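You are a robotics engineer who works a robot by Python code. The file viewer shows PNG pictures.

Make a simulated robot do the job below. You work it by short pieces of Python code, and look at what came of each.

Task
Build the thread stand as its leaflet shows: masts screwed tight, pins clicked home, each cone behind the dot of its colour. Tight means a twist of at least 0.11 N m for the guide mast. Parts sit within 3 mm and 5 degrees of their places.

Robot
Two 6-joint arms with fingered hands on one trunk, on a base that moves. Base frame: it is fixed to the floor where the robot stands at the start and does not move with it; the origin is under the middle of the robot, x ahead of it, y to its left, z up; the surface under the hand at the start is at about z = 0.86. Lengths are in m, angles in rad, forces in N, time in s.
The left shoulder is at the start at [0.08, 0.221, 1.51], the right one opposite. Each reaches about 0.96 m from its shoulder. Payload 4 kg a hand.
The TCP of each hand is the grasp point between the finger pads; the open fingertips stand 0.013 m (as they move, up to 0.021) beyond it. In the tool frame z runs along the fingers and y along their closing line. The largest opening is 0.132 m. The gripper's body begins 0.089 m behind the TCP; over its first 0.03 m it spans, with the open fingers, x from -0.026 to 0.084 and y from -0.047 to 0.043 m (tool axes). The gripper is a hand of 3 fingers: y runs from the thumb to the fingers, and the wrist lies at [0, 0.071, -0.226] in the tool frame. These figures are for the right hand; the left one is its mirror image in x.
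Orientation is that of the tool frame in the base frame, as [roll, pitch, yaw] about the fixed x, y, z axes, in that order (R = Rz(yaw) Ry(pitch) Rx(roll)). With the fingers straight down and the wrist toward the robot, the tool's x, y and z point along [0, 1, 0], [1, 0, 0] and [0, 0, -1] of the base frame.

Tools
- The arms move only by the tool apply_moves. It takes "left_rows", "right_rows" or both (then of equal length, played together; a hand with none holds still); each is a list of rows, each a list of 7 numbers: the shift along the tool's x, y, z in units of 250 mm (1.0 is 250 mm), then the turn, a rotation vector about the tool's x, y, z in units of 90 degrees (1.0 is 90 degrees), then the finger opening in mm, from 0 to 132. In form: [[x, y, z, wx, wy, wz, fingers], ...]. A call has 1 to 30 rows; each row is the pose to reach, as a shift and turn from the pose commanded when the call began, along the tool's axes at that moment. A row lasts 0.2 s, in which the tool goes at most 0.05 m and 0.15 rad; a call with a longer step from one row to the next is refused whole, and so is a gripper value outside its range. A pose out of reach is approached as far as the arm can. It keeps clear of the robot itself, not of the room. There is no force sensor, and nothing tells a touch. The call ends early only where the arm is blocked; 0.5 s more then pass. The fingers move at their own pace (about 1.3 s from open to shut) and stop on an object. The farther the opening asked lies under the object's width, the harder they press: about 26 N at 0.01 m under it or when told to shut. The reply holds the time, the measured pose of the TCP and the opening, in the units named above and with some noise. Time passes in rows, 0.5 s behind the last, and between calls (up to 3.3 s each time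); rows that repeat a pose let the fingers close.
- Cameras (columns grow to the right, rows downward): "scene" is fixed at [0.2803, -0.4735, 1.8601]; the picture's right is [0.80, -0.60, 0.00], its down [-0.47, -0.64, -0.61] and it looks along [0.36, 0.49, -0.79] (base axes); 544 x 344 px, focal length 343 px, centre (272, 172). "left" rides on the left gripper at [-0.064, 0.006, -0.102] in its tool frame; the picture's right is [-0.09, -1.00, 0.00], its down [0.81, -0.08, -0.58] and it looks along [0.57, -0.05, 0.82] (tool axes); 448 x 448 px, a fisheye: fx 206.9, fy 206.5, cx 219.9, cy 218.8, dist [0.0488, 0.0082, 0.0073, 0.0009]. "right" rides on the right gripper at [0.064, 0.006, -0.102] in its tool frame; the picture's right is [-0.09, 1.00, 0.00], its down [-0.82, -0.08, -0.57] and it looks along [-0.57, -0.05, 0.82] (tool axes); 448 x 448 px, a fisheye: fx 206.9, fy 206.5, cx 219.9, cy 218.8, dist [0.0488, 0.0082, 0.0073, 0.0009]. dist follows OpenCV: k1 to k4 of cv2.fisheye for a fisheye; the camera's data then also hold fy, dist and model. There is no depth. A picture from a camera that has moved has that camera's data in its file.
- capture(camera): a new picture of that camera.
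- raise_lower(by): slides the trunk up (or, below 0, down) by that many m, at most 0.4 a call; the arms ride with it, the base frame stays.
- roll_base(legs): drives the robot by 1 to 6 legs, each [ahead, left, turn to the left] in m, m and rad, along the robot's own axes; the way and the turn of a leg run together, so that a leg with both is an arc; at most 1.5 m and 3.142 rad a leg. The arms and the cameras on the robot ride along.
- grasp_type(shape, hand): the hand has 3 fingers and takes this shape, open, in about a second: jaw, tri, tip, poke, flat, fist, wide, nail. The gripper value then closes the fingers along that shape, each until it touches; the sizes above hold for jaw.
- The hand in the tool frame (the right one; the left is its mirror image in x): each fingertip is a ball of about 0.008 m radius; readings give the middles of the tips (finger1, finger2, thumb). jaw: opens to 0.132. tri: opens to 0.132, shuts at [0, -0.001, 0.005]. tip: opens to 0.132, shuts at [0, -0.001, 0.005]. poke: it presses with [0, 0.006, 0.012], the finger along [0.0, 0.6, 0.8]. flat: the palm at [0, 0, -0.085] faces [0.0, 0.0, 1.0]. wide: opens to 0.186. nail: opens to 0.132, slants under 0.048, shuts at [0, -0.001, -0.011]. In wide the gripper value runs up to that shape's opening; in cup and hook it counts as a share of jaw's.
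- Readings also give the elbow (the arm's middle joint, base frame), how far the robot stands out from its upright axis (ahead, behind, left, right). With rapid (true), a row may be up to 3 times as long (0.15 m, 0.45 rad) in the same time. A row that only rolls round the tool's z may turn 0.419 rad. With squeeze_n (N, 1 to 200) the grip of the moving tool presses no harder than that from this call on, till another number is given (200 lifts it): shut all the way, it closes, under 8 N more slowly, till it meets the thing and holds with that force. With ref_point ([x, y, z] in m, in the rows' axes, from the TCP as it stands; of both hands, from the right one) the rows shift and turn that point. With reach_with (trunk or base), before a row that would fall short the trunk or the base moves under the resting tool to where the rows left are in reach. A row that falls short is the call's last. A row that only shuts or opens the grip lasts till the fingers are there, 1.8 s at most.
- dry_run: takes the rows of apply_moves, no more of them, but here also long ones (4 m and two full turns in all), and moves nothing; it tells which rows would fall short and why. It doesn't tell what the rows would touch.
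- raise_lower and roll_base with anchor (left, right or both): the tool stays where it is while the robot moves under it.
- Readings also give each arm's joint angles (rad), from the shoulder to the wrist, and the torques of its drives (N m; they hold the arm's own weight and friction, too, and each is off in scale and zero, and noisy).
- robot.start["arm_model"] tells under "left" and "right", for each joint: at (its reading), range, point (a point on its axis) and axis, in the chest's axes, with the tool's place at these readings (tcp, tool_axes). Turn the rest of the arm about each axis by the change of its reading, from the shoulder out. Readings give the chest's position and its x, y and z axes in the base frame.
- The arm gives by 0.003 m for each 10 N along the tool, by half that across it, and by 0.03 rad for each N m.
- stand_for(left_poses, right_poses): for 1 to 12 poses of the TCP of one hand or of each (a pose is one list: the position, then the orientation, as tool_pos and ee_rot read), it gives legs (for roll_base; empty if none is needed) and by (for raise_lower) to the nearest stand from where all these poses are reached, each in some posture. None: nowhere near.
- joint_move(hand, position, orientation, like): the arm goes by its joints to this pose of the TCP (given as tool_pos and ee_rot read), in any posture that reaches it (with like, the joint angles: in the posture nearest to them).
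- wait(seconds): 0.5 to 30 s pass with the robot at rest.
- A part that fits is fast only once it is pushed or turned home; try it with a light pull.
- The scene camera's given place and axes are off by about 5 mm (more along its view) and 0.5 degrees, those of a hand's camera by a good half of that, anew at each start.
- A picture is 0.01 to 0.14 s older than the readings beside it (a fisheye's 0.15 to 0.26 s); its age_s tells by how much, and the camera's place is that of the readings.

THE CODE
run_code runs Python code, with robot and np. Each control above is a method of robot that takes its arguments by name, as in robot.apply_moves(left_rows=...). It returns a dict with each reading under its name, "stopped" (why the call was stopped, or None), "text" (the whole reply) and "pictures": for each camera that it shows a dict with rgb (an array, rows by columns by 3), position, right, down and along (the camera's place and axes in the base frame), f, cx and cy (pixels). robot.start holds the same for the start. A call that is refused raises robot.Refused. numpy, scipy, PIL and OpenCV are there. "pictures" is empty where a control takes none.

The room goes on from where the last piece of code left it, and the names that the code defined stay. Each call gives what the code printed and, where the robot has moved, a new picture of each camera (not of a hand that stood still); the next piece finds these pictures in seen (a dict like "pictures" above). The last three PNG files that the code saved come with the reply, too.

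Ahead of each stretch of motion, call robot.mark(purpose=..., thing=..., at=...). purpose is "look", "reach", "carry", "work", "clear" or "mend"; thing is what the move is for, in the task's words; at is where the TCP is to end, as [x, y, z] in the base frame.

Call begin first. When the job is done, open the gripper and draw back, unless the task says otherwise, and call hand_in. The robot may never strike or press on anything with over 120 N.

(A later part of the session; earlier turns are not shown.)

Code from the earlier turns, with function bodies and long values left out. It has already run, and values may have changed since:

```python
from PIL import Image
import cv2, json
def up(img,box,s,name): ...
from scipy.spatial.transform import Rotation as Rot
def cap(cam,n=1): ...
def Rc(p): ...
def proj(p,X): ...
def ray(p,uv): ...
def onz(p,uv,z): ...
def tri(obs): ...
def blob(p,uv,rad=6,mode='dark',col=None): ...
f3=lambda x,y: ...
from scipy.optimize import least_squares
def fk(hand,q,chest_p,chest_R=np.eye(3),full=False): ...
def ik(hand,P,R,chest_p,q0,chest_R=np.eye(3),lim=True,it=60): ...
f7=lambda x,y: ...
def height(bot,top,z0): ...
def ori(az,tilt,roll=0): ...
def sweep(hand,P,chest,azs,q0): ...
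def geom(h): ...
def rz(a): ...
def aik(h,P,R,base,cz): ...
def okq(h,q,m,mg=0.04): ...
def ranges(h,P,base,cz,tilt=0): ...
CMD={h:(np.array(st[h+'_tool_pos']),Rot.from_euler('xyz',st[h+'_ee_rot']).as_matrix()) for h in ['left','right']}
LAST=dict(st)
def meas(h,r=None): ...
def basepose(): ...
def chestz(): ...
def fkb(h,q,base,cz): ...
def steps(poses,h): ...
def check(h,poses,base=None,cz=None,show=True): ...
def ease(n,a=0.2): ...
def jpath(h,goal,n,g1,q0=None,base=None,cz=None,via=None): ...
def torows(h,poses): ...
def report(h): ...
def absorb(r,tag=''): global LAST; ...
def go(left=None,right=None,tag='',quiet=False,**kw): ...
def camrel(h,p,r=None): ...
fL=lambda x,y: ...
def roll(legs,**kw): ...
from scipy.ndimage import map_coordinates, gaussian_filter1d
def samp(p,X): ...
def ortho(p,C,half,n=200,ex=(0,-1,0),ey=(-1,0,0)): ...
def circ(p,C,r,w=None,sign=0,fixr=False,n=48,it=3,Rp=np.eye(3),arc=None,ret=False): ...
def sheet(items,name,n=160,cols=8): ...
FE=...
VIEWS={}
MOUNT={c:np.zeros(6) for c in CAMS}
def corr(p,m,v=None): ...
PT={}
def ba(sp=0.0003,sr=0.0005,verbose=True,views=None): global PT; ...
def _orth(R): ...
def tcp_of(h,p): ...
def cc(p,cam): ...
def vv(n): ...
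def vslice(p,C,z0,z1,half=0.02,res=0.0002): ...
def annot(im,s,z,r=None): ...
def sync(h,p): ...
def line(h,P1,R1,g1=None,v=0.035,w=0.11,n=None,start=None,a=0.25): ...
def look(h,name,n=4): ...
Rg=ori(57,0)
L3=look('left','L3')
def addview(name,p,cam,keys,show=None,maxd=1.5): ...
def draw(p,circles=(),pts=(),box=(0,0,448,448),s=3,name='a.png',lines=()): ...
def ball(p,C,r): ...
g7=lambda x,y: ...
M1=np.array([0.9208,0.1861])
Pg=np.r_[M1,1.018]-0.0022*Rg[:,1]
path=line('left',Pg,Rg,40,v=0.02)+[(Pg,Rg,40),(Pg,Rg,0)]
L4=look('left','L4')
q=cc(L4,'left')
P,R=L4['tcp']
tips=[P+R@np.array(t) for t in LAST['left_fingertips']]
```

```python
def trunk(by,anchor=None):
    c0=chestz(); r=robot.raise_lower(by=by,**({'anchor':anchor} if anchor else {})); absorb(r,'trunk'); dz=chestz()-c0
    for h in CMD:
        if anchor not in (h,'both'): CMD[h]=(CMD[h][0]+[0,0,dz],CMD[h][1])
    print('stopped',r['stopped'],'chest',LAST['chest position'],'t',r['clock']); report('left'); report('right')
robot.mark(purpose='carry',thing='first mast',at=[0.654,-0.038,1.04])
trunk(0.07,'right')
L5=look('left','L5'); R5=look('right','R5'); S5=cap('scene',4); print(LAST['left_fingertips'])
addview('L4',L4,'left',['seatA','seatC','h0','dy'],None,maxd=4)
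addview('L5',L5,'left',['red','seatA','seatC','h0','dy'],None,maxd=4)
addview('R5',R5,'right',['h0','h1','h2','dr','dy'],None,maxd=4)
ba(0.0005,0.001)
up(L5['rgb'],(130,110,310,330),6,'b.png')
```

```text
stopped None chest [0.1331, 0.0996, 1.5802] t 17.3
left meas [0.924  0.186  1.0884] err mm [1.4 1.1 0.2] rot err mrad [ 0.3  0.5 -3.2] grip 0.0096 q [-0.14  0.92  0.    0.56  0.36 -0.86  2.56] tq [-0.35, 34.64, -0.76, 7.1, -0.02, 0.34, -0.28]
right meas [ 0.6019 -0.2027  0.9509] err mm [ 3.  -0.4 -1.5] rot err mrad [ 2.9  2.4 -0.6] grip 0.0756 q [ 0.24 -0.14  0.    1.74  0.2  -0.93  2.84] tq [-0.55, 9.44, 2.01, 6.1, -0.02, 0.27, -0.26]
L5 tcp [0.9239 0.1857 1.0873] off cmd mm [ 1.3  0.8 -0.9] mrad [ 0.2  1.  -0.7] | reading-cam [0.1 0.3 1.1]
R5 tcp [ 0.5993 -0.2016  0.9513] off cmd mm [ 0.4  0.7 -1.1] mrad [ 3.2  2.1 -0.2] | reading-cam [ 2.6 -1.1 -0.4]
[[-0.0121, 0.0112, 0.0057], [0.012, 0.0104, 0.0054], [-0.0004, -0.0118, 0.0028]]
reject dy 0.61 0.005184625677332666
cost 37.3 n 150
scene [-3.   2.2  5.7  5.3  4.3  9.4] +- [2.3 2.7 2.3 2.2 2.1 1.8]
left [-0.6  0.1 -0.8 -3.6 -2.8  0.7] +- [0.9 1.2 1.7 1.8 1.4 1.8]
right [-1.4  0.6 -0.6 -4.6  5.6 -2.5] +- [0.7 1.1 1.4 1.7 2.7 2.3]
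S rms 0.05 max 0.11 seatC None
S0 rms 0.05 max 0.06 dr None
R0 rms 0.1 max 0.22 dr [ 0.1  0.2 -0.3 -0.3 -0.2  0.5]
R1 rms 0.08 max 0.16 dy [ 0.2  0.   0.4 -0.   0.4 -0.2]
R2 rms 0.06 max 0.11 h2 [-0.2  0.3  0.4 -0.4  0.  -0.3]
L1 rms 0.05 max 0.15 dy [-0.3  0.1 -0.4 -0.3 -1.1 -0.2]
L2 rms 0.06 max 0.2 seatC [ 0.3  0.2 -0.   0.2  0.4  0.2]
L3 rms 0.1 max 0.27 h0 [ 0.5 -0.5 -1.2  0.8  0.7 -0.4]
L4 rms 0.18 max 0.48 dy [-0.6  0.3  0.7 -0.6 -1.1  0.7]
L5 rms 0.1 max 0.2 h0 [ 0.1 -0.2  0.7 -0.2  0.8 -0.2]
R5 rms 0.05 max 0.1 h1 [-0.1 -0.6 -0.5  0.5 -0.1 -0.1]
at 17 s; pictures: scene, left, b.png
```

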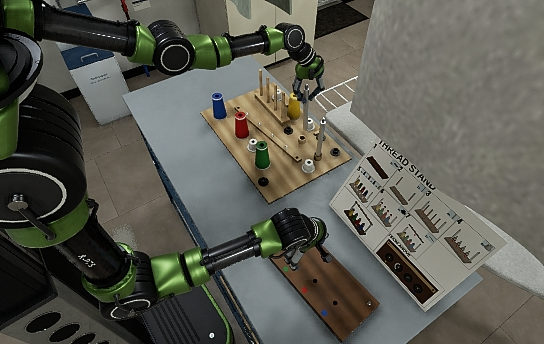

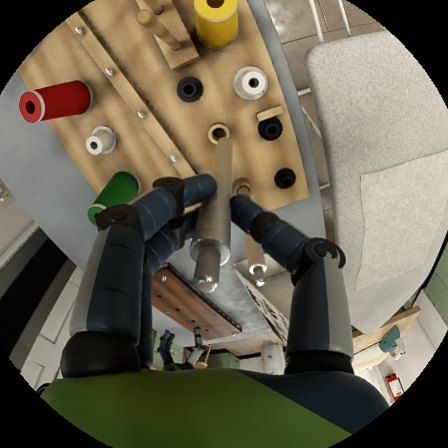

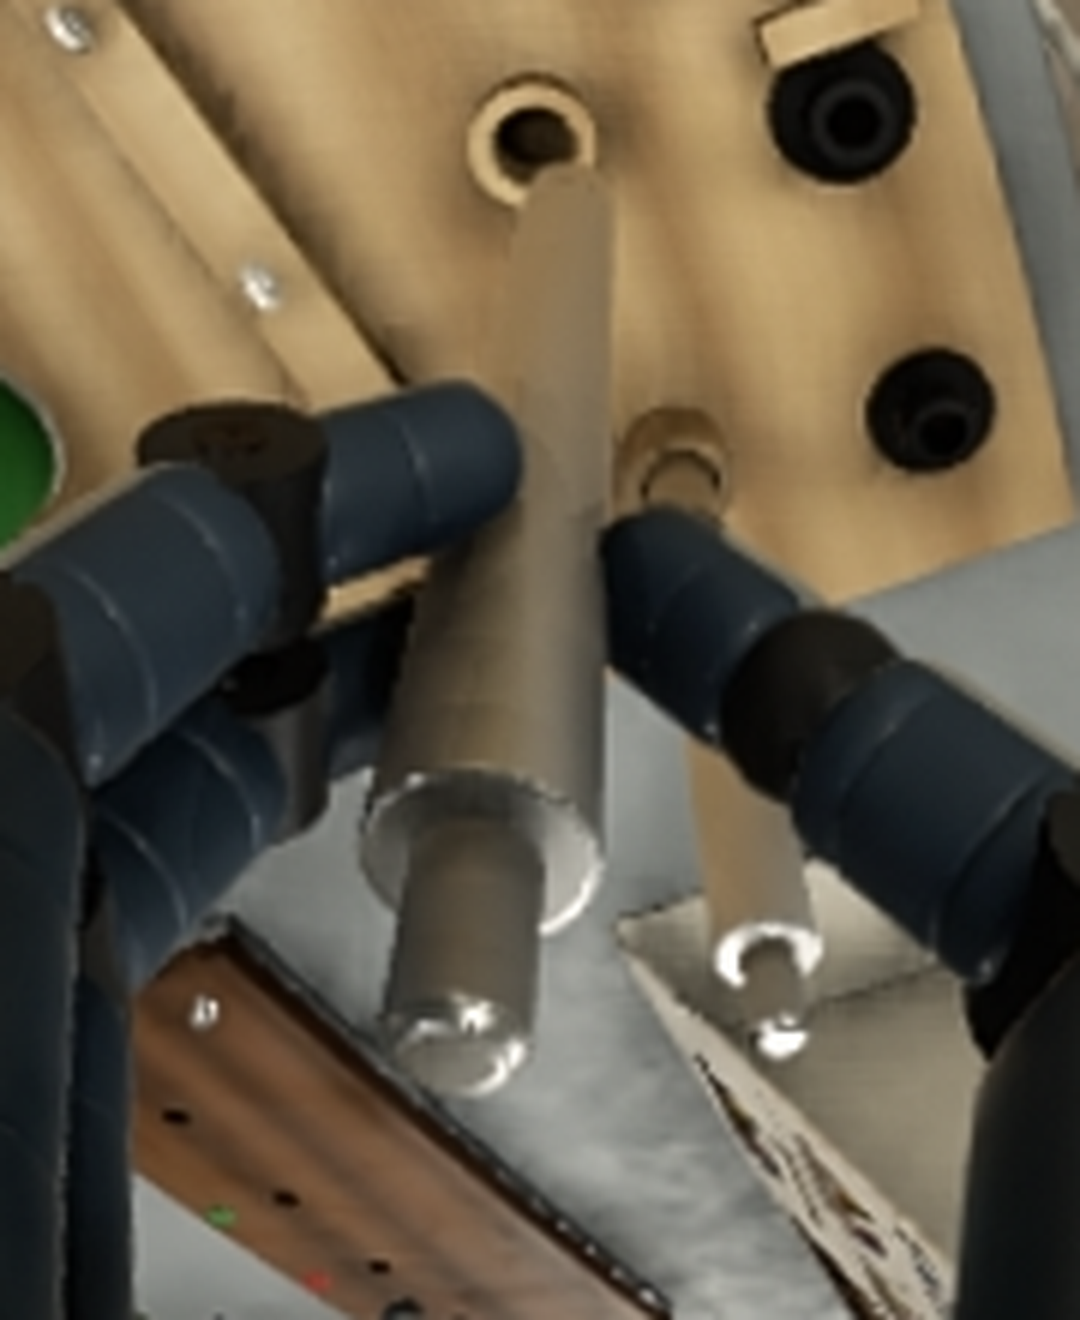

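```python
def frame_of(ax):
    ax=ax/np.linalg.norm(ax); a=np.array([1.,0,0])-ax*ax[0]
    if np.linalg.norm(a)<0.3: a=np.array([0,1.,0])-ax*ax[1]
    a/=np.linalg.norm(a); return np.array([a,np.cross(ax,a),ax]).T
def contour(p,O,ax,spec):
    """spec: ('c',h,r,a0,a1,n) arc of a circle, angles from the side facing the camera; ('s',h0,r0,h1,r1,side,n) outline"""
    ax=ax/np.linalg.norm(ax); v=p['position']-O; v=v-ax*(v@ax); d=np.linalg.norm(v); e1=v/d; e2=np.cross(ax,e1); X=[];T=[]
    for s in spec:
        if s[0]=='c':
            a=np.radians(np.linspace(s[3],s[4],s[5]))[:,None]
            X.append(O+ax*s[1]+s[2]*(np.cos(a)*e1+np.sin(a)*e2)); T.append(-np.sin(a)*e1+np.cos(a)*e2)
        else:
            t=np.linspace(0,1,s[6])[:,None]; h=s[1]+(s[3]-s[1])*t; r=s[2]+(s[4]-s[2])*t; k=(s[4]-s[2])/(s[3]-s[1])
            rc=s[2]+k*((p['position']-O)@ax-s[1]); a=np.arccos(np.clip(rc/d,-1,1))*s[5]; e=np.cos(a)*e1+np.sin(a)*e2
            X.append(O+ax*h+r*e); T.append(np.tile(ax+k*e,(len(t),1)))
    X=np.vstack(X);T=np.vstack(T); uv=proj(p,X); t=proj(p,X+1e-4*T)-uv; t/=np.linalg.norm(t,axis=1)[:,None]
    return uv,np.stack([t[:,1],-t[:,0]],1)
def edges(p,uv,nr,w):
    s=np.linspace(-w,w,int(8*w)+1); U=uv[:,None]+s[None,:,None]*nr[:,None]; im=p['rgb'].astype(float); tg=np.stack([-nr[:,1],nr[:,0]],1)[:,None]
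    I=sum(np.stack([map_coordinates(im[...,c],[(U+o*tg)[...,1],(U+o*tg)[...,0]],order=1,mode='nearest') for c in range(3)],-1) for o in(-0.6,0,0.6))/3
    m=np.linalg.norm(gaussian_filter1d(I,1.6,axis=1,order=1,mode='nearest'),axis=2)*4
    j=(m*np.exp(-0.5*(s/(1.2*w))**2)).argmax(1); pk=m[np.arange(len(j)),j]
    wt=np.clip(m-0.55*pk[:,None],0,None)*(np.abs(s[None]-s[j][:,None])<1.3); so=(wt*s).sum(1)/(wt.sum(1)+1e-9)
    return uv+so[:,None]*nr,np.clip(pk/25,0,1)*((j>0)&(j<len(s)-1))
def fitmodel(model,x0,prior=None,ws=(3,2,1.5),sig=0.3):
    """model(x) -> list of (picture,O,axis,spec)"""
    x=np.array(x0,float)
    for w in ws:
        tg=[]
        for (p,O,ax,sp) in model(x):
            uv,nr=contour(p,O,ax,sp); tg.append((*edges(p,uv,nr,w),nr))
        def f(x):
            o=[((contour(*m)[0]-t[0])*t[2]).sum(1)*t[1]/sig for m,t in zip(model(x),tg)]
            return np.concatenate(o)
        def F(x):
            e=f(x); e=np.sign(e)*np.sqrt(2*np.log1p(e**2/2))
            return np.r_[e,prior(x)] if prior else e
        r=least_squares(F,x,x_scale=1e-3); x=r.x
    sd=np.sqrt(np.diag(np.linalg.pinv(r.jac.T@r.jac)))
    return x,sd,float(np.median(np.abs(f(x)))*sig)
def showmodel(ms,name='a.png',H=900,pad=14):
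    ims=[]
    for (p,O,ax,sp) in ms:
        uv,_=contour(p,O,ax,sp); x0,y0=np.floor(uv.min(0)-pad).astype(int); x1,y1=np.ceil(uv.max(0)+pad).astype(int)
        s=min(H/(y1-y0),H/(x1-x0),12); im=np.array(Image.fromarray(p['rgb']).crop((x0,y0,x1,y1)).resize((int((x1-x0)*s),int((y1-y0)*s)),Image.BICUBIC))
        sc_=np.array([im.shape[1]/(x1-x0),im.shape[0]/(y1-y0)])
        for u in (((uv+.5-[x0,y0])*sc_-.5)*16).round().astype(int): cv2.circle(im,tuple(map(int,u)),22,(0,255,255),-1,cv2.LINE_AA,4)
        ims.append(np.pad(im,((0,H-im.shape[0]),(0,4),(0,0))))
    Image.fromarray(np.hstack(ims)).save(name)
def tcpv(name,h):
    V=VIEWS[name]; return tcp_of(h,corr(V['p'],np.zeros(6),V.get('d')))
def inhand(P,R,x):
    """x0,y0 at tool z=0, slopes, returns a point and the upward axis"""
    return P+R@np.array([x[0],x[1],0]),-R@np.array([x[2],x[3],1])/np.linalg.norm([x[2],x[3],1])
P5,R5_=tcpv('L5','left'); q5=vv('L5'); qs=cc(S5,'scene')
def mastmodel(x):
    O,ax=inhand(P5,R5_,x); hs,hb,r=x[4],x[5],x[6]
    return [(q5,O,ax,[('c',hs,r,-110,110,22),('s',hs-0.003,r,0.012,r,1,10),('s',hs-0.003,r,0.012,r,-1,10),('s',hb+0.004,r,-0.055,r,1,14),('s',hb+0.004,r,-0.055,r,-1,14),('c',hb,r,-70,70,10),('s',hs+0.006,x[7],hs+0.014,x[7],1,8),('s',hs+0.006,x[7],hs+0.014,x[7],-1,8)]),
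            (qs,O,ax,[('s',hb+0.005,r,-0.03,r,1,16),('s',hb+0.005,r,-0.03,r,-1,16),('c',hb,r,-60,60,5)])]
x0=[0.0,0.002,0,-0.05,0.038,-0.146,0.009,0.0045]
showmodel(mastmodel(x0),'a.png')
x,sd,e=fitmodel(mastmodel,x0,prior=lambda x:[x[0]/0.001,(x[6]-0.009)/0.0002,(x[5]+0.146)/0.003,(x[4]-0.038)/0.002],ws=(4,3,2,1.5)); print(x*1000,sd*1000,e)
showmodel(mastmodel(x),'b.png'); XM1=x
```

```text
[   0.2414    3.6552   -4.6332  -53.1659   38.0352 -145.9946    8.9863    4.9923] [0.4924 0.0347 3.0467 0.5228 0.6199 0.9181 0.0784 0.0579] 0.15078075916978995
at 17 s; pictures: a.png, b.png
```

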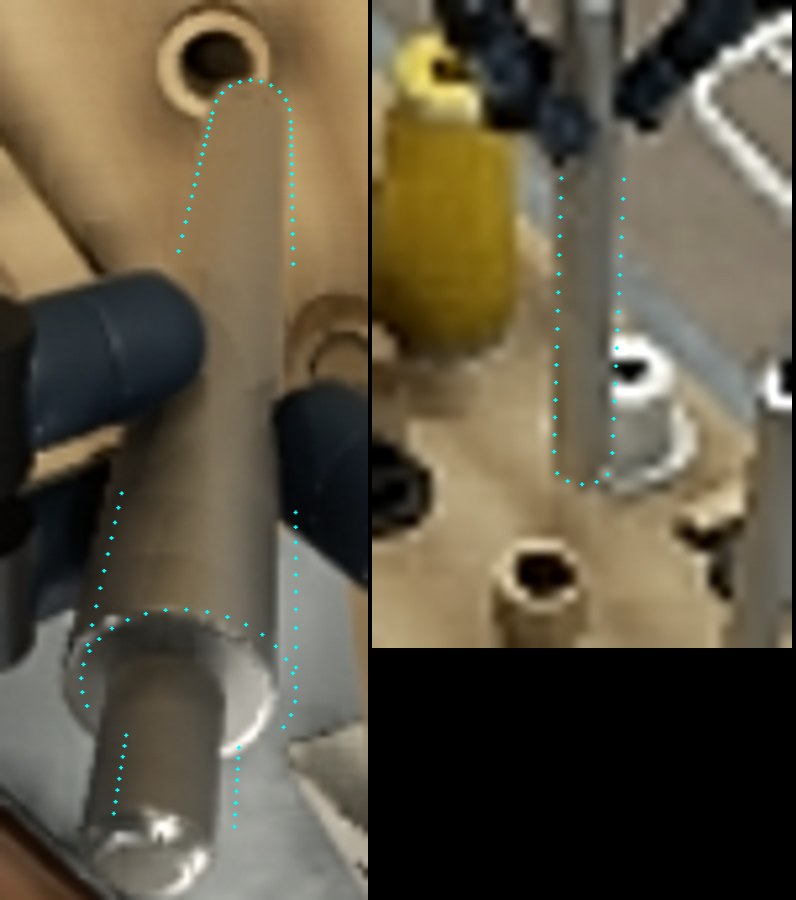

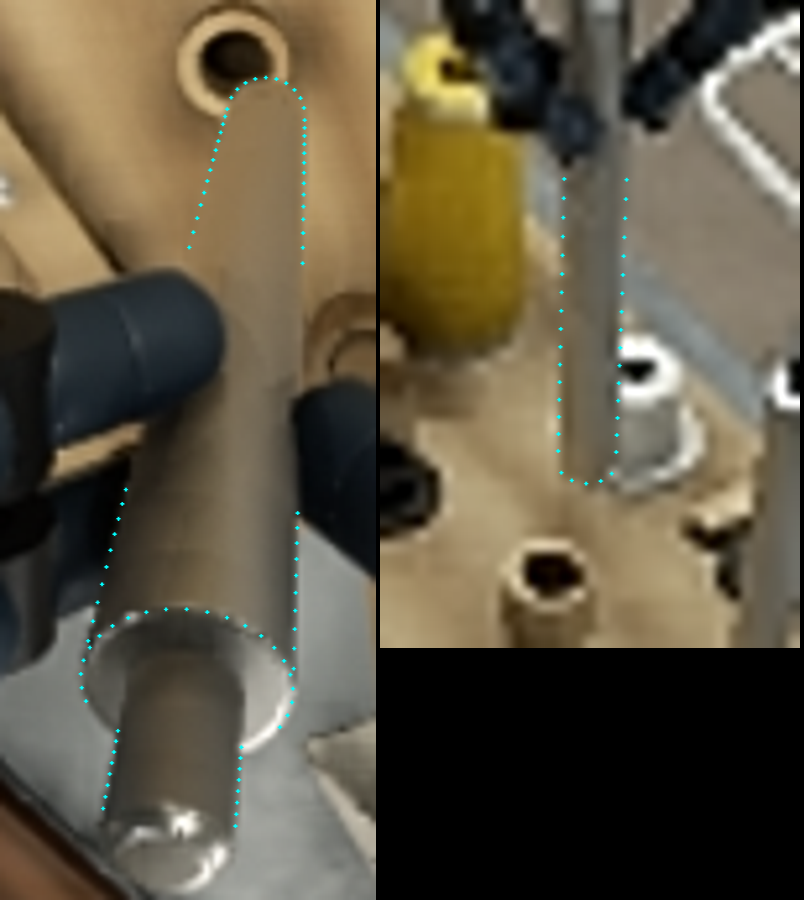

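```python
def boardframe():
    H=np.array([PT[k] for k in['h0','h1','h2','h3']]); D=np.array([PT[k] for k in['dy','dg','dr','db']])
    k=np.arange(4)-1.5; u=(k@H+k@D); u[2]=0; u/=np.linalg.norm(u); return H.mean(0),u,np.array([-u[1],u[0],0])
Cb,ub,nb=boardframe(); print(Cb,ub,nb)
def studmodel(x):
    o=[]
    for sgn,vs in ((-1,['R0','R2','R5']),(1,['R1'])):
        O=Cb+nb*x[0]+ub*(x[1]*sgn)
        for n in vs:
            if n=='R0': o.append((vv(n),O,np.array([0,0,1.]),[('c',x[3],x[4],0,345,24)]))
            else: o.append((vv(n),O,np.array([0,0,1.]),[('s',0.002,x[2],0.008,x[2],1,6),('s',0.002,x[2],0.008,x[2],-1,6)]))
    return o
xs,sd,e=fitmodel(studmodel,[0.07,0.18,0.004,0.012,0.003],prior=lambda x:[(x[3]-0.012)/0.002,(x[1]-0.18)/0.001],ws=(1.5,1.2)); print(xs*1000,sd*1000,e)
showmodel(studmodel(xs),'a.png',H=380,pad=8)
def plumb(x,Rbase):
    d=np.array([x[2],x[3],1.]); d/=np.linalg.norm(d); v=np.cross(d,[0,0,1.]); return Rbase@Rot.from_rotvec(v/np.linalg.norm(v)*np.arcsin(np.linalg.norm(v))).as_matrix()
def tip_in_tool(x,h):
    d=np.array([x[2],x[3],1.]); d/=np.linalg.norm(d); return np.array([x[0],x[1],0])-d*h
ST1=Cb+nb*0.07-ub*0.18; ST2=Cb+nb*0.07+ub*0.18; print(ST1,ST2)
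CMD['left']=((CMD['left'][0]+P5)/2+0*P5,CMD['left'][1]); CMD['right']=tcpv('R5','right')
Rm=plumb(XM1,ori(38,0)); Pm=ST1+[0,0,0.026]-Rm@tip_in_tool(XM1,XM1[5])
pl=line('left',Pm,Rm,0,v=0.032); n=len(pl)
pr=line('right',(0.609,-0.185,Cb[2]+0.008),ori(90,0),75,n=n)
check('left',pl,show=False); check('right',pr,show=False); print(Pm)
print(robot.dry_run(left_rows=torows('left',pl),right_rows=torows('right',pr))['text'])
```

```text
[ 0.5894 -0.2194  0.8819] [ 0.0352 -0.9994  0.    ] [0.9994 0.0352 0.    ]
[ 69.9946 179.9337   3.9153  14.002    2.9273] [0.0667 0.0851 0.0742 0.4272 0.0537] 0.12206908405048764
[ 0.653  -0.037   0.8819] [ 0.6657 -0.3968  0.8819]
left rows 14 bad 0 max step [0.0307 0.0294]
right rows 14 bad 0 max step [0.0057 0.0006]
[ 0.6554 -0.0397  1.0537]
every row is in reach
left fingertips at the last pose, as now bent (base frame): [[0.658, -0.023, 1.051], [0.639, -0.037, 1.051], [0.663, -0.048, 1.052]]
right fingertips at the last pose, as now bent (base frame): [[0.564, -0.197, 0.885], [0.564, -0.173, 0.885], [0.657, -0.185, 0.886]]
at 17 s; pictures: scene, a.png
```

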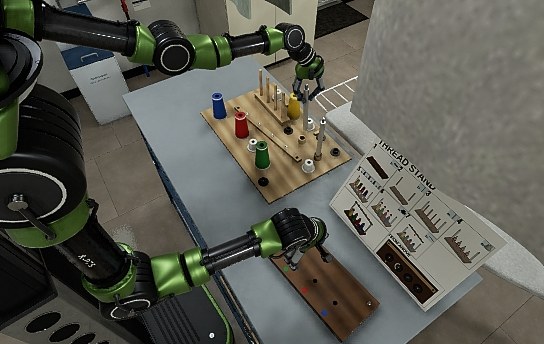

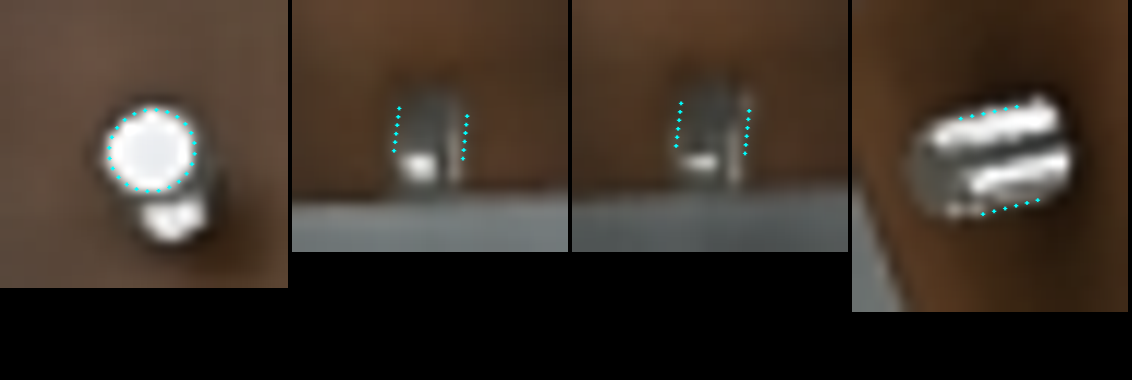

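```python
robot.mark(purpose='carry',thing='first mast, to the left stud (right hand steadies the base board)',at=Pm.tolist())
go(pl,pr,tag='carry mast1')
L6=look('left','L6'); R6=look('right','R6'); S6=cap('scene',4); print(LAST['left_fingertips'],LAST['right_fingertips'])
up(L6['rgb'],(0,0,448,448),3,'a.png'); up(R6['rgb'],(0,0,448,448),3,'b.png')
```

```text
left meas [ 0.6556 -0.0386  1.0555] err mm [0.2 1.1 1.8] rot err mrad [3.3 3.1 2.2] grip 0.0097 q [-0.64  0.38  0.    1.41  0.17 -1.18  2.87] tq [-1.13, 23.88, -0.77, 7.26, -0.2, 0.51, -0.26]
right meas [ 0.6113 -0.1871  0.8963] err mm [ 2.3 -2.1  6.4] rot err mrad [-4.   4.6 -3.2] grip 0.0758 q [ 0.19 -0.09  0.    1.53  0.17 -0.76  2.87] tq [-3.27, 5.95, 2.89, 1.05, 0.59, 0.05, 0.3]
t 21.6 chest [0.1287, 0.1003, 1.58]
L6 tcp [ 0.6584 -0.0382  1.0547] off cmd mm [2.9 1.5 1. ] mrad [4.3 3.1 5.7] | reading-cam [-2.8 -0.4  0.8]
R6 tcp [ 0.6101 -0.1866  0.8963] off cmd mm [ 1.1 -1.6  6.4] mrad [-2.8  3.9 -5.6] | reading-cam [ 1.2 -0.5  0. ]
[[-0.0122, 0.0102, 0.0049], [0.0115, 0.0093, 0.0051], [-0.0004, -0.0118, 0.0028]] [[0.0118, 0.047, 0.0047], [-0.012, 0.0466, 0.005], [0.0, -0.0459, 0.0034]]
at 22 s; pictures: scene, right, left, a.png, b.png
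```

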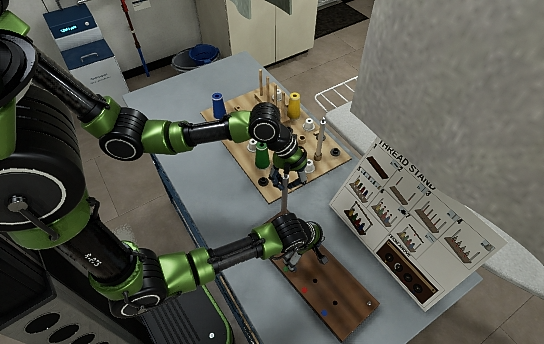

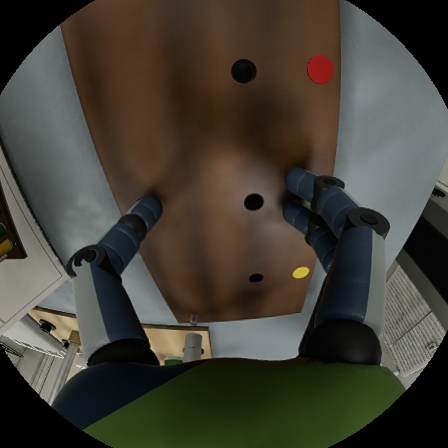

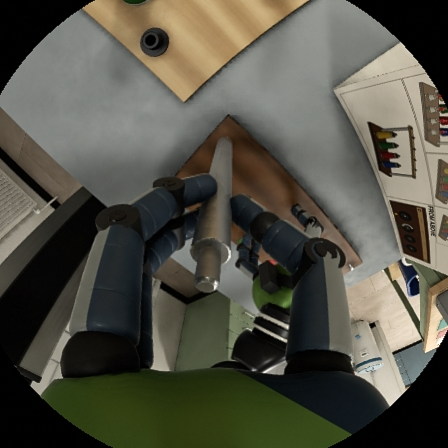

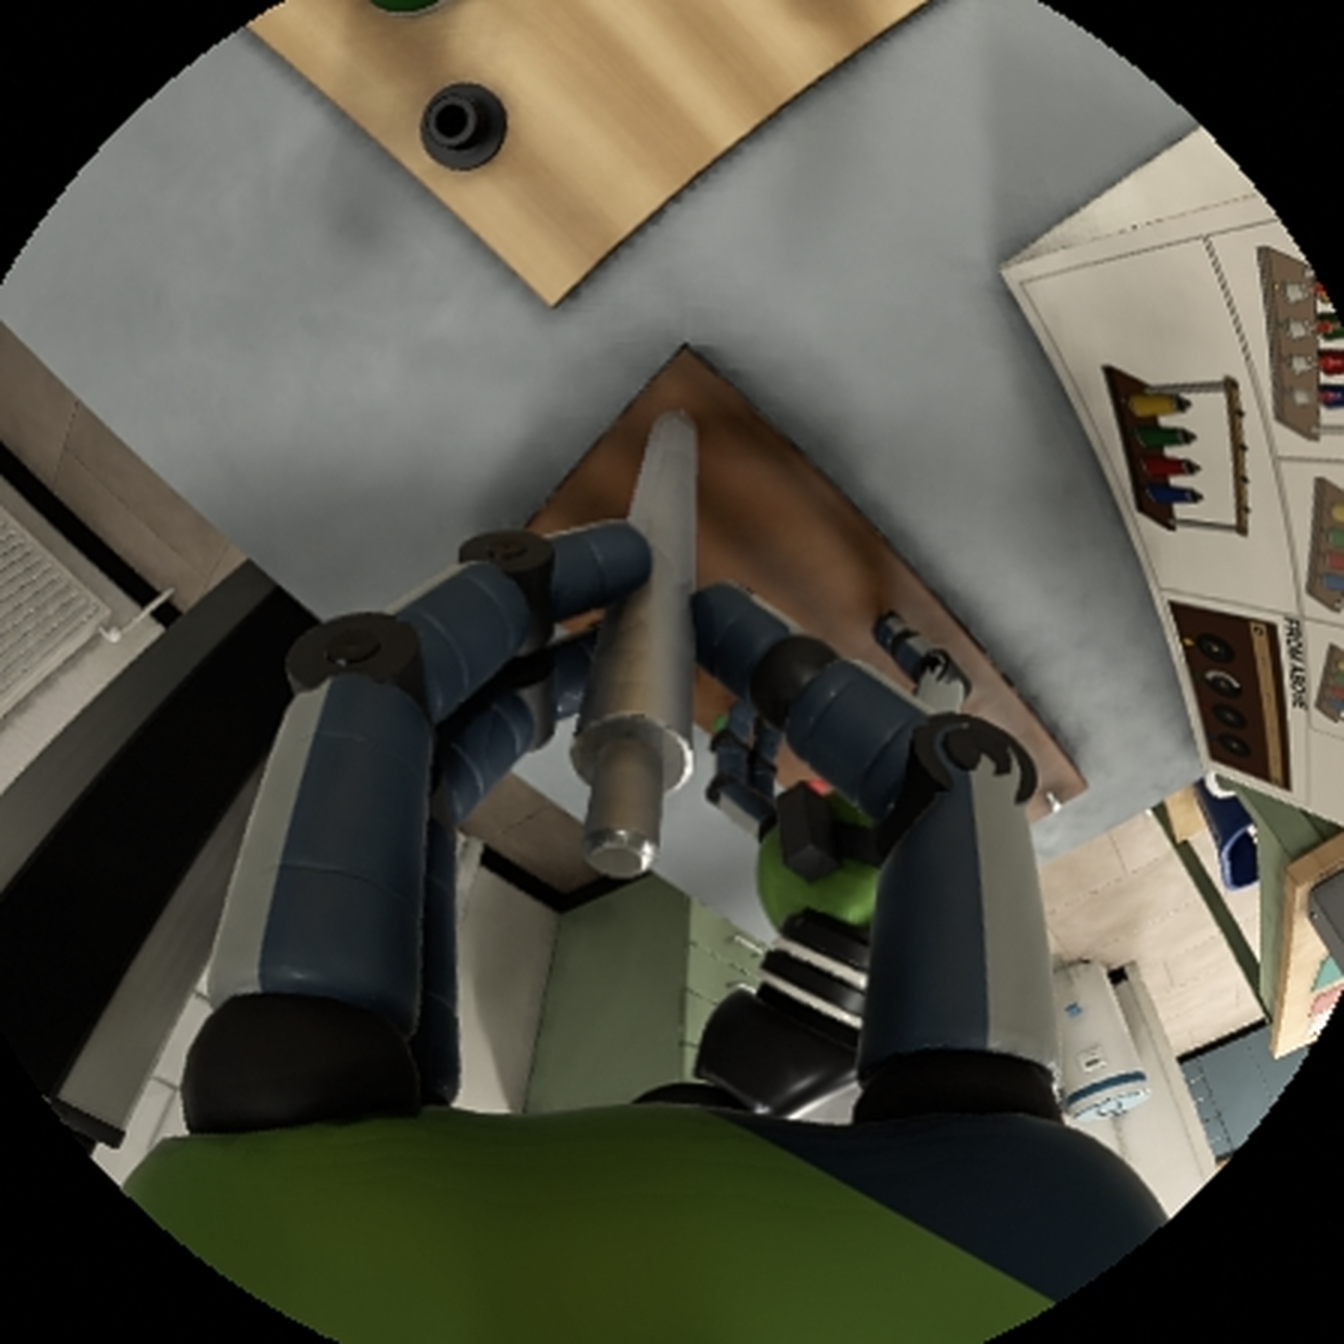

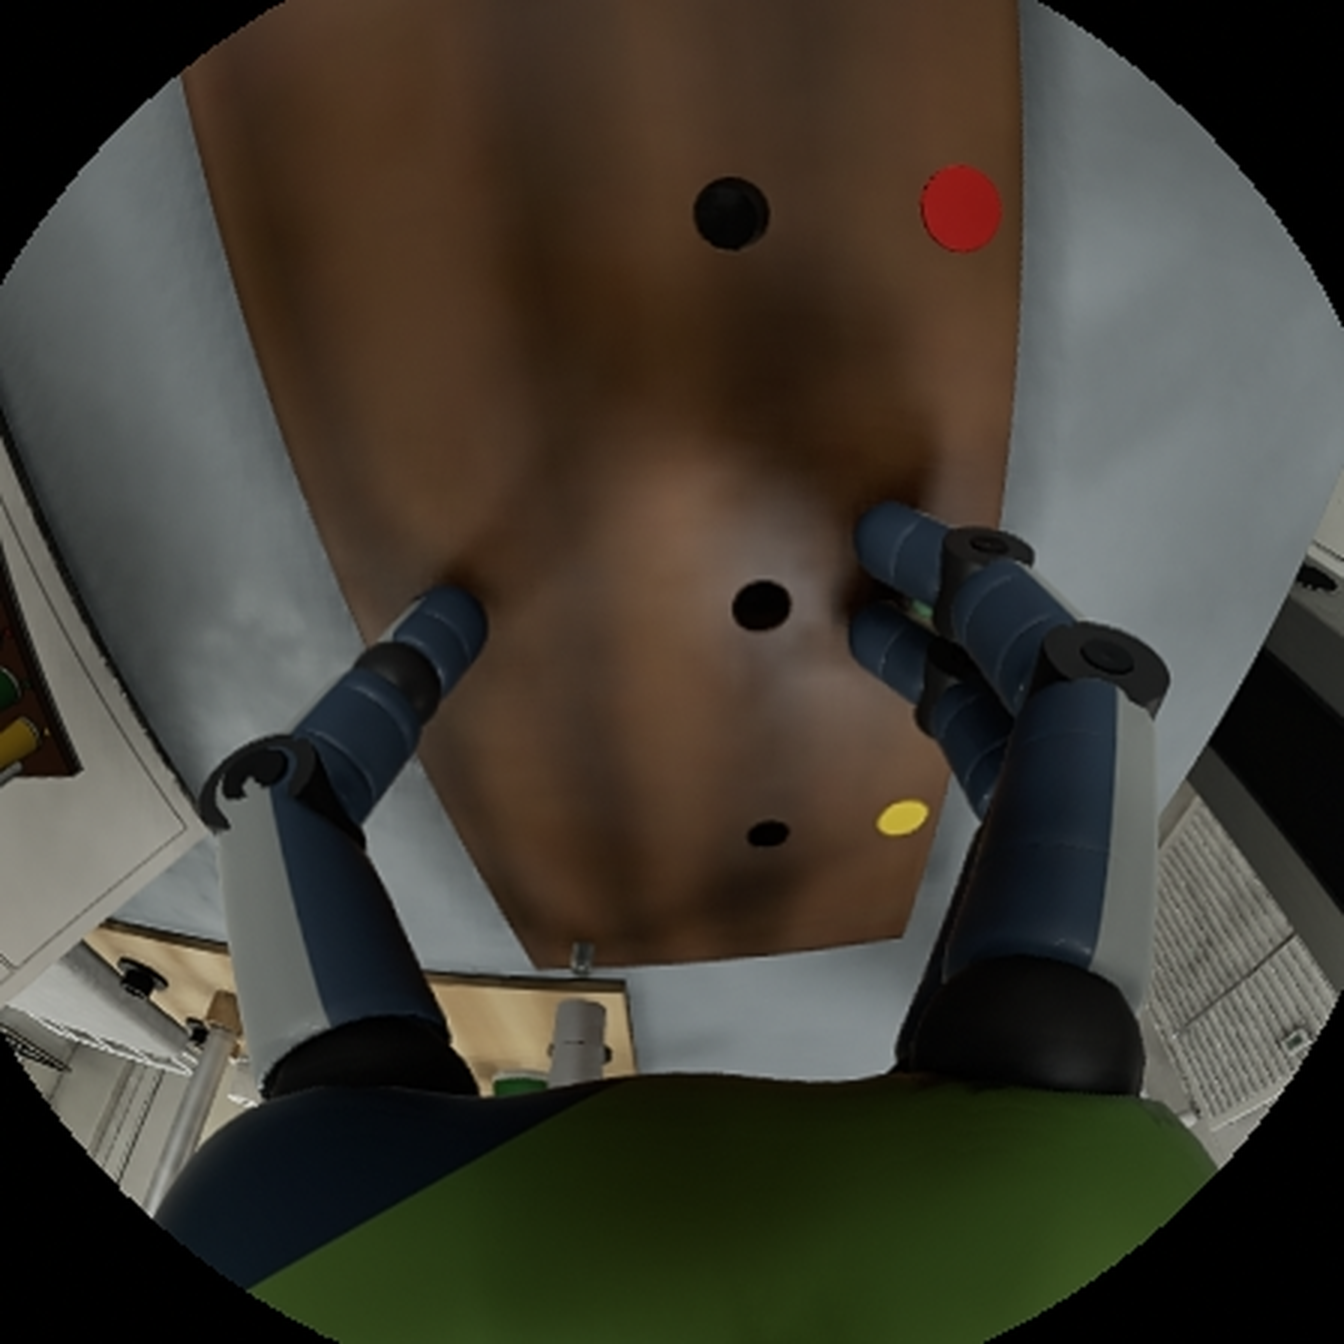

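```python
addview('R6',R6,'right',['h0','h1','h2','dr','dy'],None,maxd=5)
ba(0.0008,0.0015)
Cb,ub,nb=boardframe(); print(Cb,ub)
_contour0=contour
def contour(p,O,ax,spec):
    U=[];N=[]
    for s in spec:
        if s[0]=='l':
            X=np.linspace(s[1],s[2],s[3]); T=np.array(s[2])-np.array(s[1]); T=T/np.linalg.norm(T)
            uv=proj(p,X); t=proj(p,X+1e-4*T)-uv; t/=np.linalg.norm(t,axis=1)[:,None]; U.append(uv); N.append(np.stack([t[:,1],-t[:,0]],1))
        else:
            a,b=_contour0(p,O,ax,[s]); U.append(a); N.append(b)
    return np.vstack(U),np.vstack(N)
Z=np.array([0,0,1.])
def B(u,n,z=0): return Cb+ub*u+nb*n+Z*z
def bm(x):
    f,r,l,rr=x
    return [(vv('R6'),Cb,Z,[('l',B(-0.1,r),B(-0.19,r),8),('l',B(0.06,r),B(-0.02,r),8),('l',B(0.06,f),B(-0.02,f),8),('l',B(l,f+0.005),B(l,0.055),10)]),
            (vv('R2'),Cb,Z,[('l',B(0.08,r),B(-0.04,r),8),('l',B(0.08,f),B(-0.02,f),8),('l',B(-0.1,f),B(-0.19,f),8),('l',B(l,f+0.005),B(l,0.055),10)]),
            (vv('R0'),Cb,Z,[('l',B(-0.19,r),B(0.1,r),14),('l',B(-0.19,f),B(-0.04,f),10),('l',B(l,f+0.005),B(l,r-0.005),10)]),
            (vv('R1'),Cb,Z,[('l',B(rr,f+0.005),B(rr,0.06),10)])]
xb,sd,e=fitmodel(bm,[-0.058,0.094,-0.204,0.204],ws=(5,3,1.5)); print(xb*1000,sd*1000,e)
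showmodel(bm(xb),'a.png',H=450)
```

```text
cost 30.1 n 160
scene [-2.8  2.   5.5  5.1  4.2  9.9] +- [2.4 2.7 2.7 2.2 2.2 2. ]
left [-0.3 -0.5 -0.7 -3.8 -3.4  0.9] +- [1.1 1.4 1.8 2.  1.7 2.2]
right [-1.1  0.5 -0.6 -4.3  5.  -2.2] +- [0.8 1.2 1.5 1.7 2.7 2.5]
S rms 0.05 max 0.11 seatC None
S0 rms 0.05 max 0.06 dr None
R0 rms 0.09 max 0.2 dr [ 0.1  0.3 -0.3 -0.2 -0.3  0.9]
R1 rms 0.08 max 0.16 dy [ 0.1 -0.   0.6 -0.2  0.5 -0.2]
R2 rms 0.06 max 0.12 h2 [-0.4  0.3  0.5 -0.6  0.  -0.5]
L1 rms 0.04 max 0.13 dy [-0.3  0.1 -0.5 -0.6 -1.4 -0.3]
L2 rms 0.06 max 0.17 seatC [ 0.2  0.3 -0.1  0.4  0.4  0.4]
L3 rms 0.1 max 0.26 h0 [ 0.6 -0.5 -1.2  0.8  0.8 -0.6]
L4 rms 0.17 max 0.44 dy [-0.6  0.3  0.8 -0.7 -1.1  0.9]
L5 rms 0.1 max 0.19 h0 [ 0.1 -0.2  0.8 -0.3  0.9 -0.4]
R5 rms 0.05 max 0.1 h1 [-0.4 -0.5 -0.5  0.5 -0.2 -0.2]
R6 rms 0.02 max 0.04 h2 [ 0.6 -0.  -0.3  0.1  0.4 -0.1]
[ 0.5894 -0.2193  0.8815] [ 0.0346 -0.9994  0.    ]
[ -55.1147   95.1382 -200.5881  206.46  ] [0.0517 0.0583 0.0901 0.1815] 0.10370411122194623
at 22 s; pictures: a.png
```

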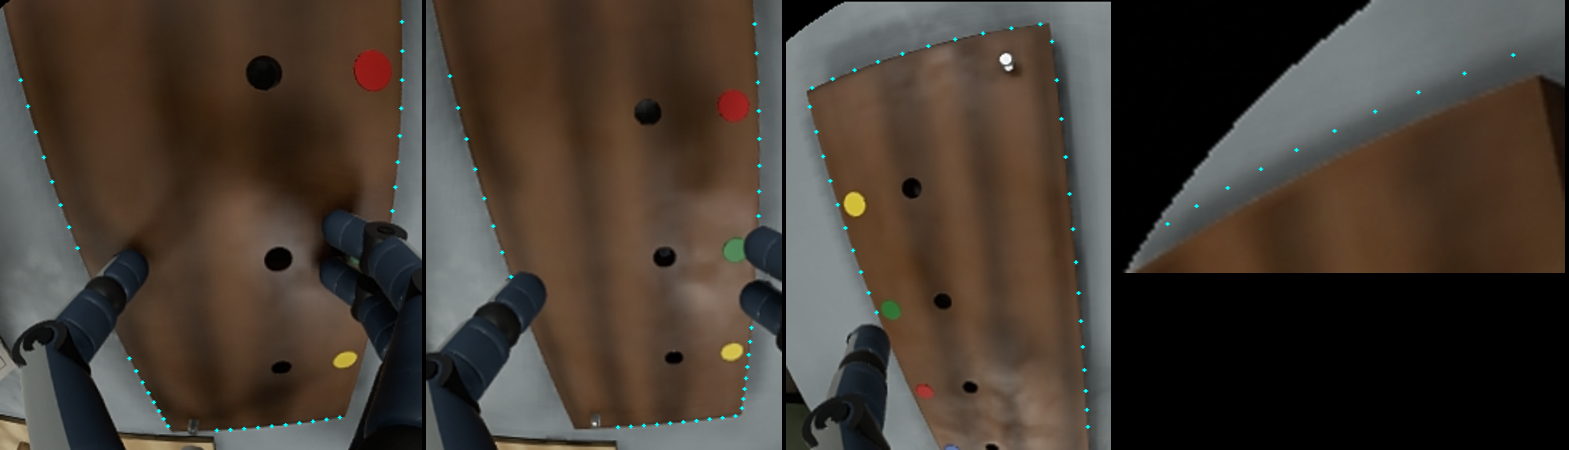

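```python
BF,BR,BL=-0.0551,0.0951,0.2002
ST1=B(-0.18,0.07); ST2=B(0.18,0.07)
qr=vv('R6'); qs=cc(S6,'scene')
def mm(x):
    d=x[8:14]; q=corr(L6,MOUNT['left'],d); P,R=tcp_of('left',corr(L6,np.zeros(6),d)); O,ax=inhand(P,R,x); hs,hb,r=x[4],x[5],0.009
    return [(q,O,ax,[('c',hs,r,-110,110,22),('s',hs-0.003,r,0.012,r,1,10),('s',hs-0.003,r,0.012,r,-1,10),('s',hb+0.004,r,-0.055,r,1,14),('s',hb+0.004,r,-0.055,r,-1,14),('c',hb,r,-70,70,10),
                     ('l',B(-0.195,BR),B(0.0,BR),24),('l',B(0.12,BR),B(0.195,BR),6),('l',B(-BL,BR-0.004),B(-BL,-0.005),16)]),
            (qr,O,ax,[('s',hb+0.003,r,hb+0.022,r,1,10),('s',hb+0.003,r,hb+0.022,r,-1,10),('c',hb,r,-50,50,8)]),
            (qs,O,ax,[('s',hb+0.005,r,-0.06,r,1,12),('s',hb+0.005,r,-0.06,r,-1,12)])]
pri=lambda x:np.r_[x[0]/0.001,(x[5]+0.146)/0.003,(x[4]-0.038)/0.002,x[6]*1e3,x[7]*1e3,x[8:11]/0.001,x[11:14]/0.002]
x,sd,e=fitmodel(mm,np.r_[XM1[:6],0,0,np.zeros(6)],prior=pri,ws=(4,3,2,1.5)); print(x*1000,sd*1000,e)
showmodel(mm(x),'a.png',H=700)
_,O,ax,_=mm(x)[0]; foot=O+ax*x[5]; print('foot-stud mm',(foot-ST1)*1000,'axis',ax); XM1=x
print('tcp est',tcp_of('left',corr(L6,np.zeros(6),x[8:14]))[0],CMD['left'][0])
```

```text
[  -0.4262    3.2824   -0.0684  -50.1407   38.0091 -148.9488   -0.        0.       -1.1075    1.8167    2.2513   -3.2277    2.1214   -0.809 ] [0.1801 0.0296 1.859  0.4973 0.2696 0.9054 1.     1.     0.4374 0.6057 0.8319 1.7388 1.4082 1.2387] 0.20817059059319595
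foot-stud mm [-0.7984  0.2448 23.9245] axis [ 0.0099 -0.0007  1.    ]
tcp est [ 0.6555 -0.0397  1.0542] [ 0.6554 -0.0397  1.0537]
at 22 s; pictures: a.png
```

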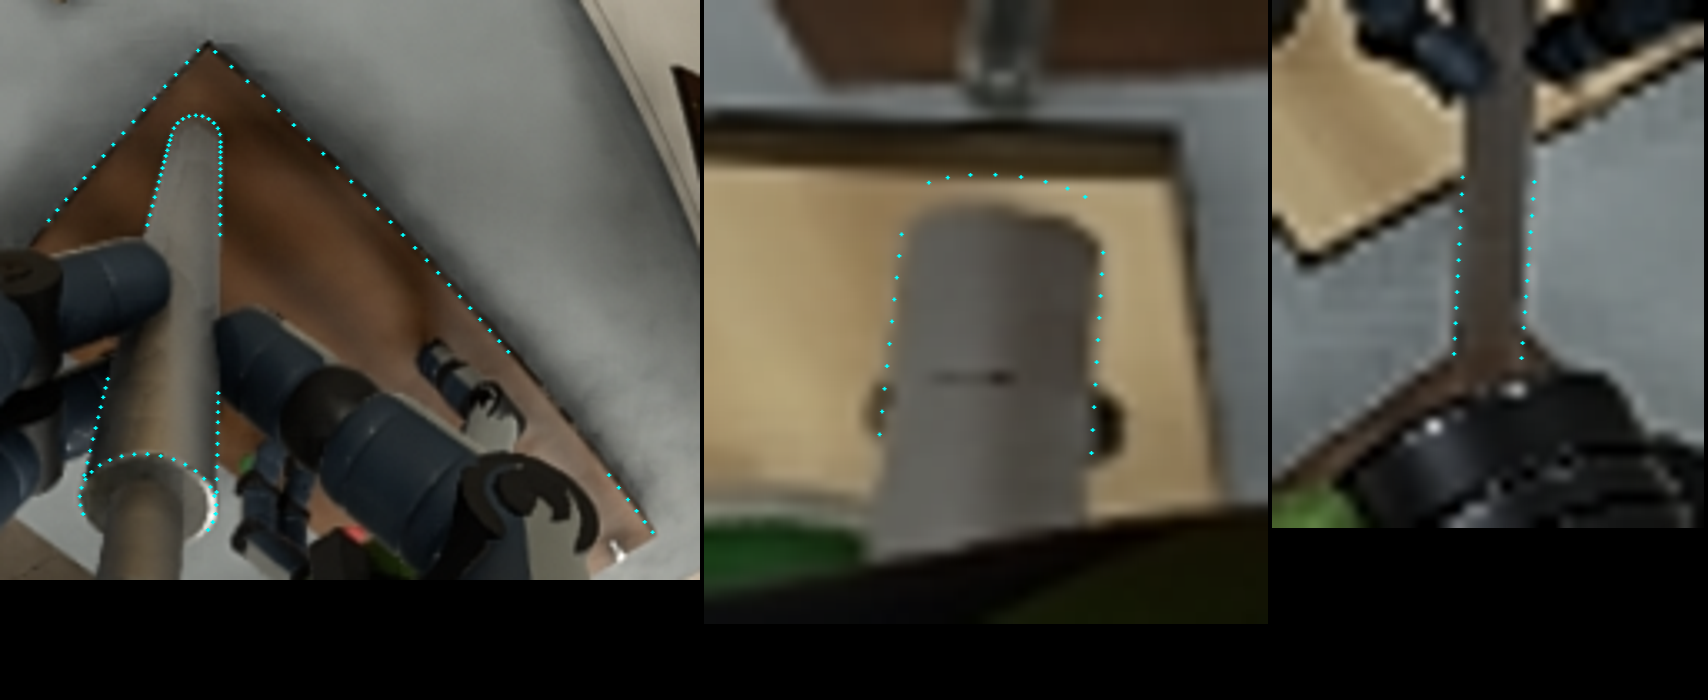

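```python
x0=x.copy(); x0[5]=-0.145; x0[2]=-0.005
x,sd,e=fitmodel(mm,x0,prior=pri,ws=(1.5,1.5,1.2)); print(x*1000,sd*1000,e)
showmodel(mm(x),'a.png',H=700)
_,O,ax,_=mm(x)[0]; foot=O+ax*x[5]; print('foot-stud mm',(foot-ST1)*1000,'axis',ax); XM1=x
print('tcp est',tcp_of('left',corr(L6,np.zeros(6),x[8:14]))[0],CMD['left'][0])
```

```text
[  -0.426     3.2886   -0.507   -50.0189   37.9808 -146.6731   -0.       -0.       -1.2662    2.1305    1.7884   -2.8558    2.631    -0.6976] [0.1744 0.0288 1.7768 0.4802 0.2623 0.8908 1.     1.     0.4275 0.6002 0.8263 1.7338 1.3809 1.2238] 0.13830325390852505
foot-stud mm [-0.663   0.3687 26.7381] axis [ 0.009 -0.001  1.   ]
tcp est [ 0.6555 -0.0396  1.0547] [ 0.6554 -0.0397  1.0537]
at 22 s; pictures: a.png
```

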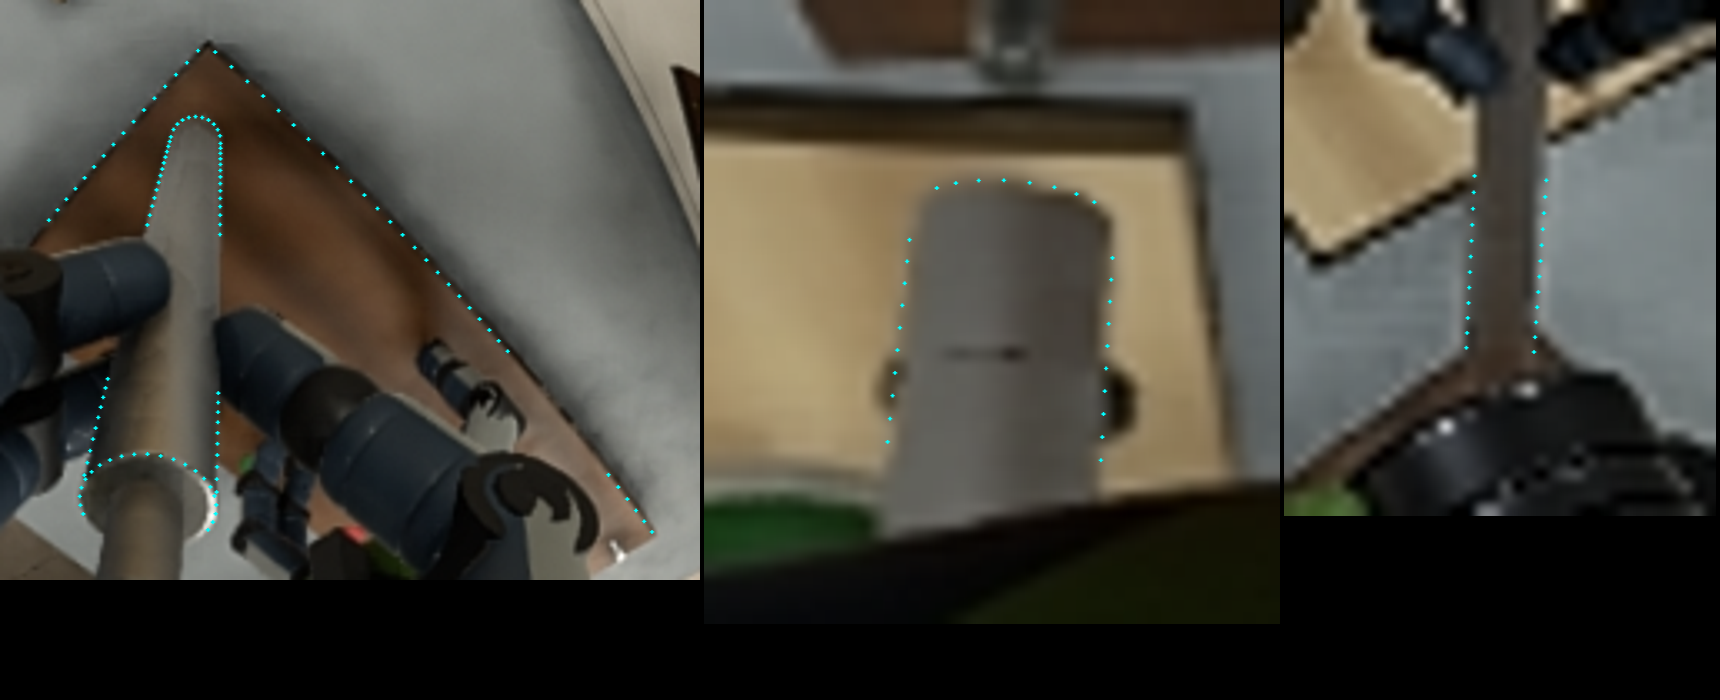

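```python
def align(h,foot,ax,target,axt=Z):
    """commanded pose that takes the part's point and axis to the target"""
    v=np.cross(ax,axt); D=Rot.from_rotvec(v).as_matrix(); P,R=CMD[h]
    return np.array(target)+D@(P-foot),D@R
Pa,Ra=align('left',foot,ax,ST1+[0,0,0.018])
p1=line('left',Pa,Ra,0,n=2); p2=line('left',Pa-[0,0,0.012],Ra,0,n=4,start=p1[-1])
robot.mark(purpose='carry',thing='first mast, onto the left stud',at=p2[-1][0].tolist())
go(p1+p2,tag='mast1 down')
L7=look('left','L7'); R7=look('right','R7')
def footfit(qr,ST,h0,name='a.png'):
    d=ST-qr['position']; d[2]=0; d/=np.linalg.norm(d); e=np.array([d[1],-d[0],0])
    m=lambda x:[(qr,ST+e*x[0],Z+e*x[2],[('s',x[1]+0.003,0.009,0.045,0.009,1,20),('s',x[1]+0.003,0.009,0.045,0.009,-1,20),('c',x[1],0.009,-60,60,12)])]
    x,sd,er=fitmodel(m,[0,h0,0],ws=(2.5,1.5,1.2)); print('foot: side mm %.2f height mm %.2f lean mrad %.1f'%tuple(x*1000),'err',round(er,2)); showmodel(m(x),name,H=700); return x
addview('R7',R7,'right',['h0','h1','h2','dr','dy'],None,maxd=5)
def locate(name,sp=0.001,sr=0.002):
    V=VIEWS[name]; ks=list(V['obs']); X=np.array([PT[k] for k in ks]); U=np.array([V['obs'][k] for k in ks])
    f=lambda d:np.r_[((proj(corr(V['p'],MOUNT[V['cam']],d),X)-U)/0.1).ravel(),d[:3]/sp,d[3:]/sr]
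    r=least_squares(f,np.zeros(6),x_scale=1e-3,loss='soft_l1',f_scale=2); V['d']=r.x; print(name,'d',(r.x*1000).round(1),'rms',np.sqrt((r.fun[:-6]**2).mean()).round(2)*0.1,len(ks)); return vv(name)
footfit(locate('R7'),ST1,0.008); up(L7['rgb'],(130,110,310,330),4,'b.png')
```

```text
left meas [ 0.6554 -0.039   1.0363] err mm [0.6 1.  3.3] rot err mrad [0.3 2.6 5.3] grip 0.0096 q [-0.65  0.37  0.    1.37  0.17 -1.11  2.87] tq [-1.29, 20.92, -0.68, 7.05, -0.26, 0.41, -0.23]
t 23.2 chest [0.1288, 0.0989, 1.5801]
L7 tcp [ 0.6561 -0.04    1.0345] off cmd mm [ 1.4 -0.   1.5] mrad [1.2 3.5 5.2] | reading-cam [-0.7  1.   1.8]
R7 tcp [ 0.6098 -0.1857  0.8964] off cmd mm [ 0.8 -0.7  6.5] mrad [-1.4  0.7  0.6] | reading-cam [ 1.4  0.8 -0.9]
R7 d [-0.9 -0.   0.5  1.2  0.4 -1. ] rms 0.04000000000000001 5
foot: side mm 0.08 height mm 6.17 lean mrad 1.4 err 0.11
at 23 s; pictures: scene, right, left, a.png, b.png
```

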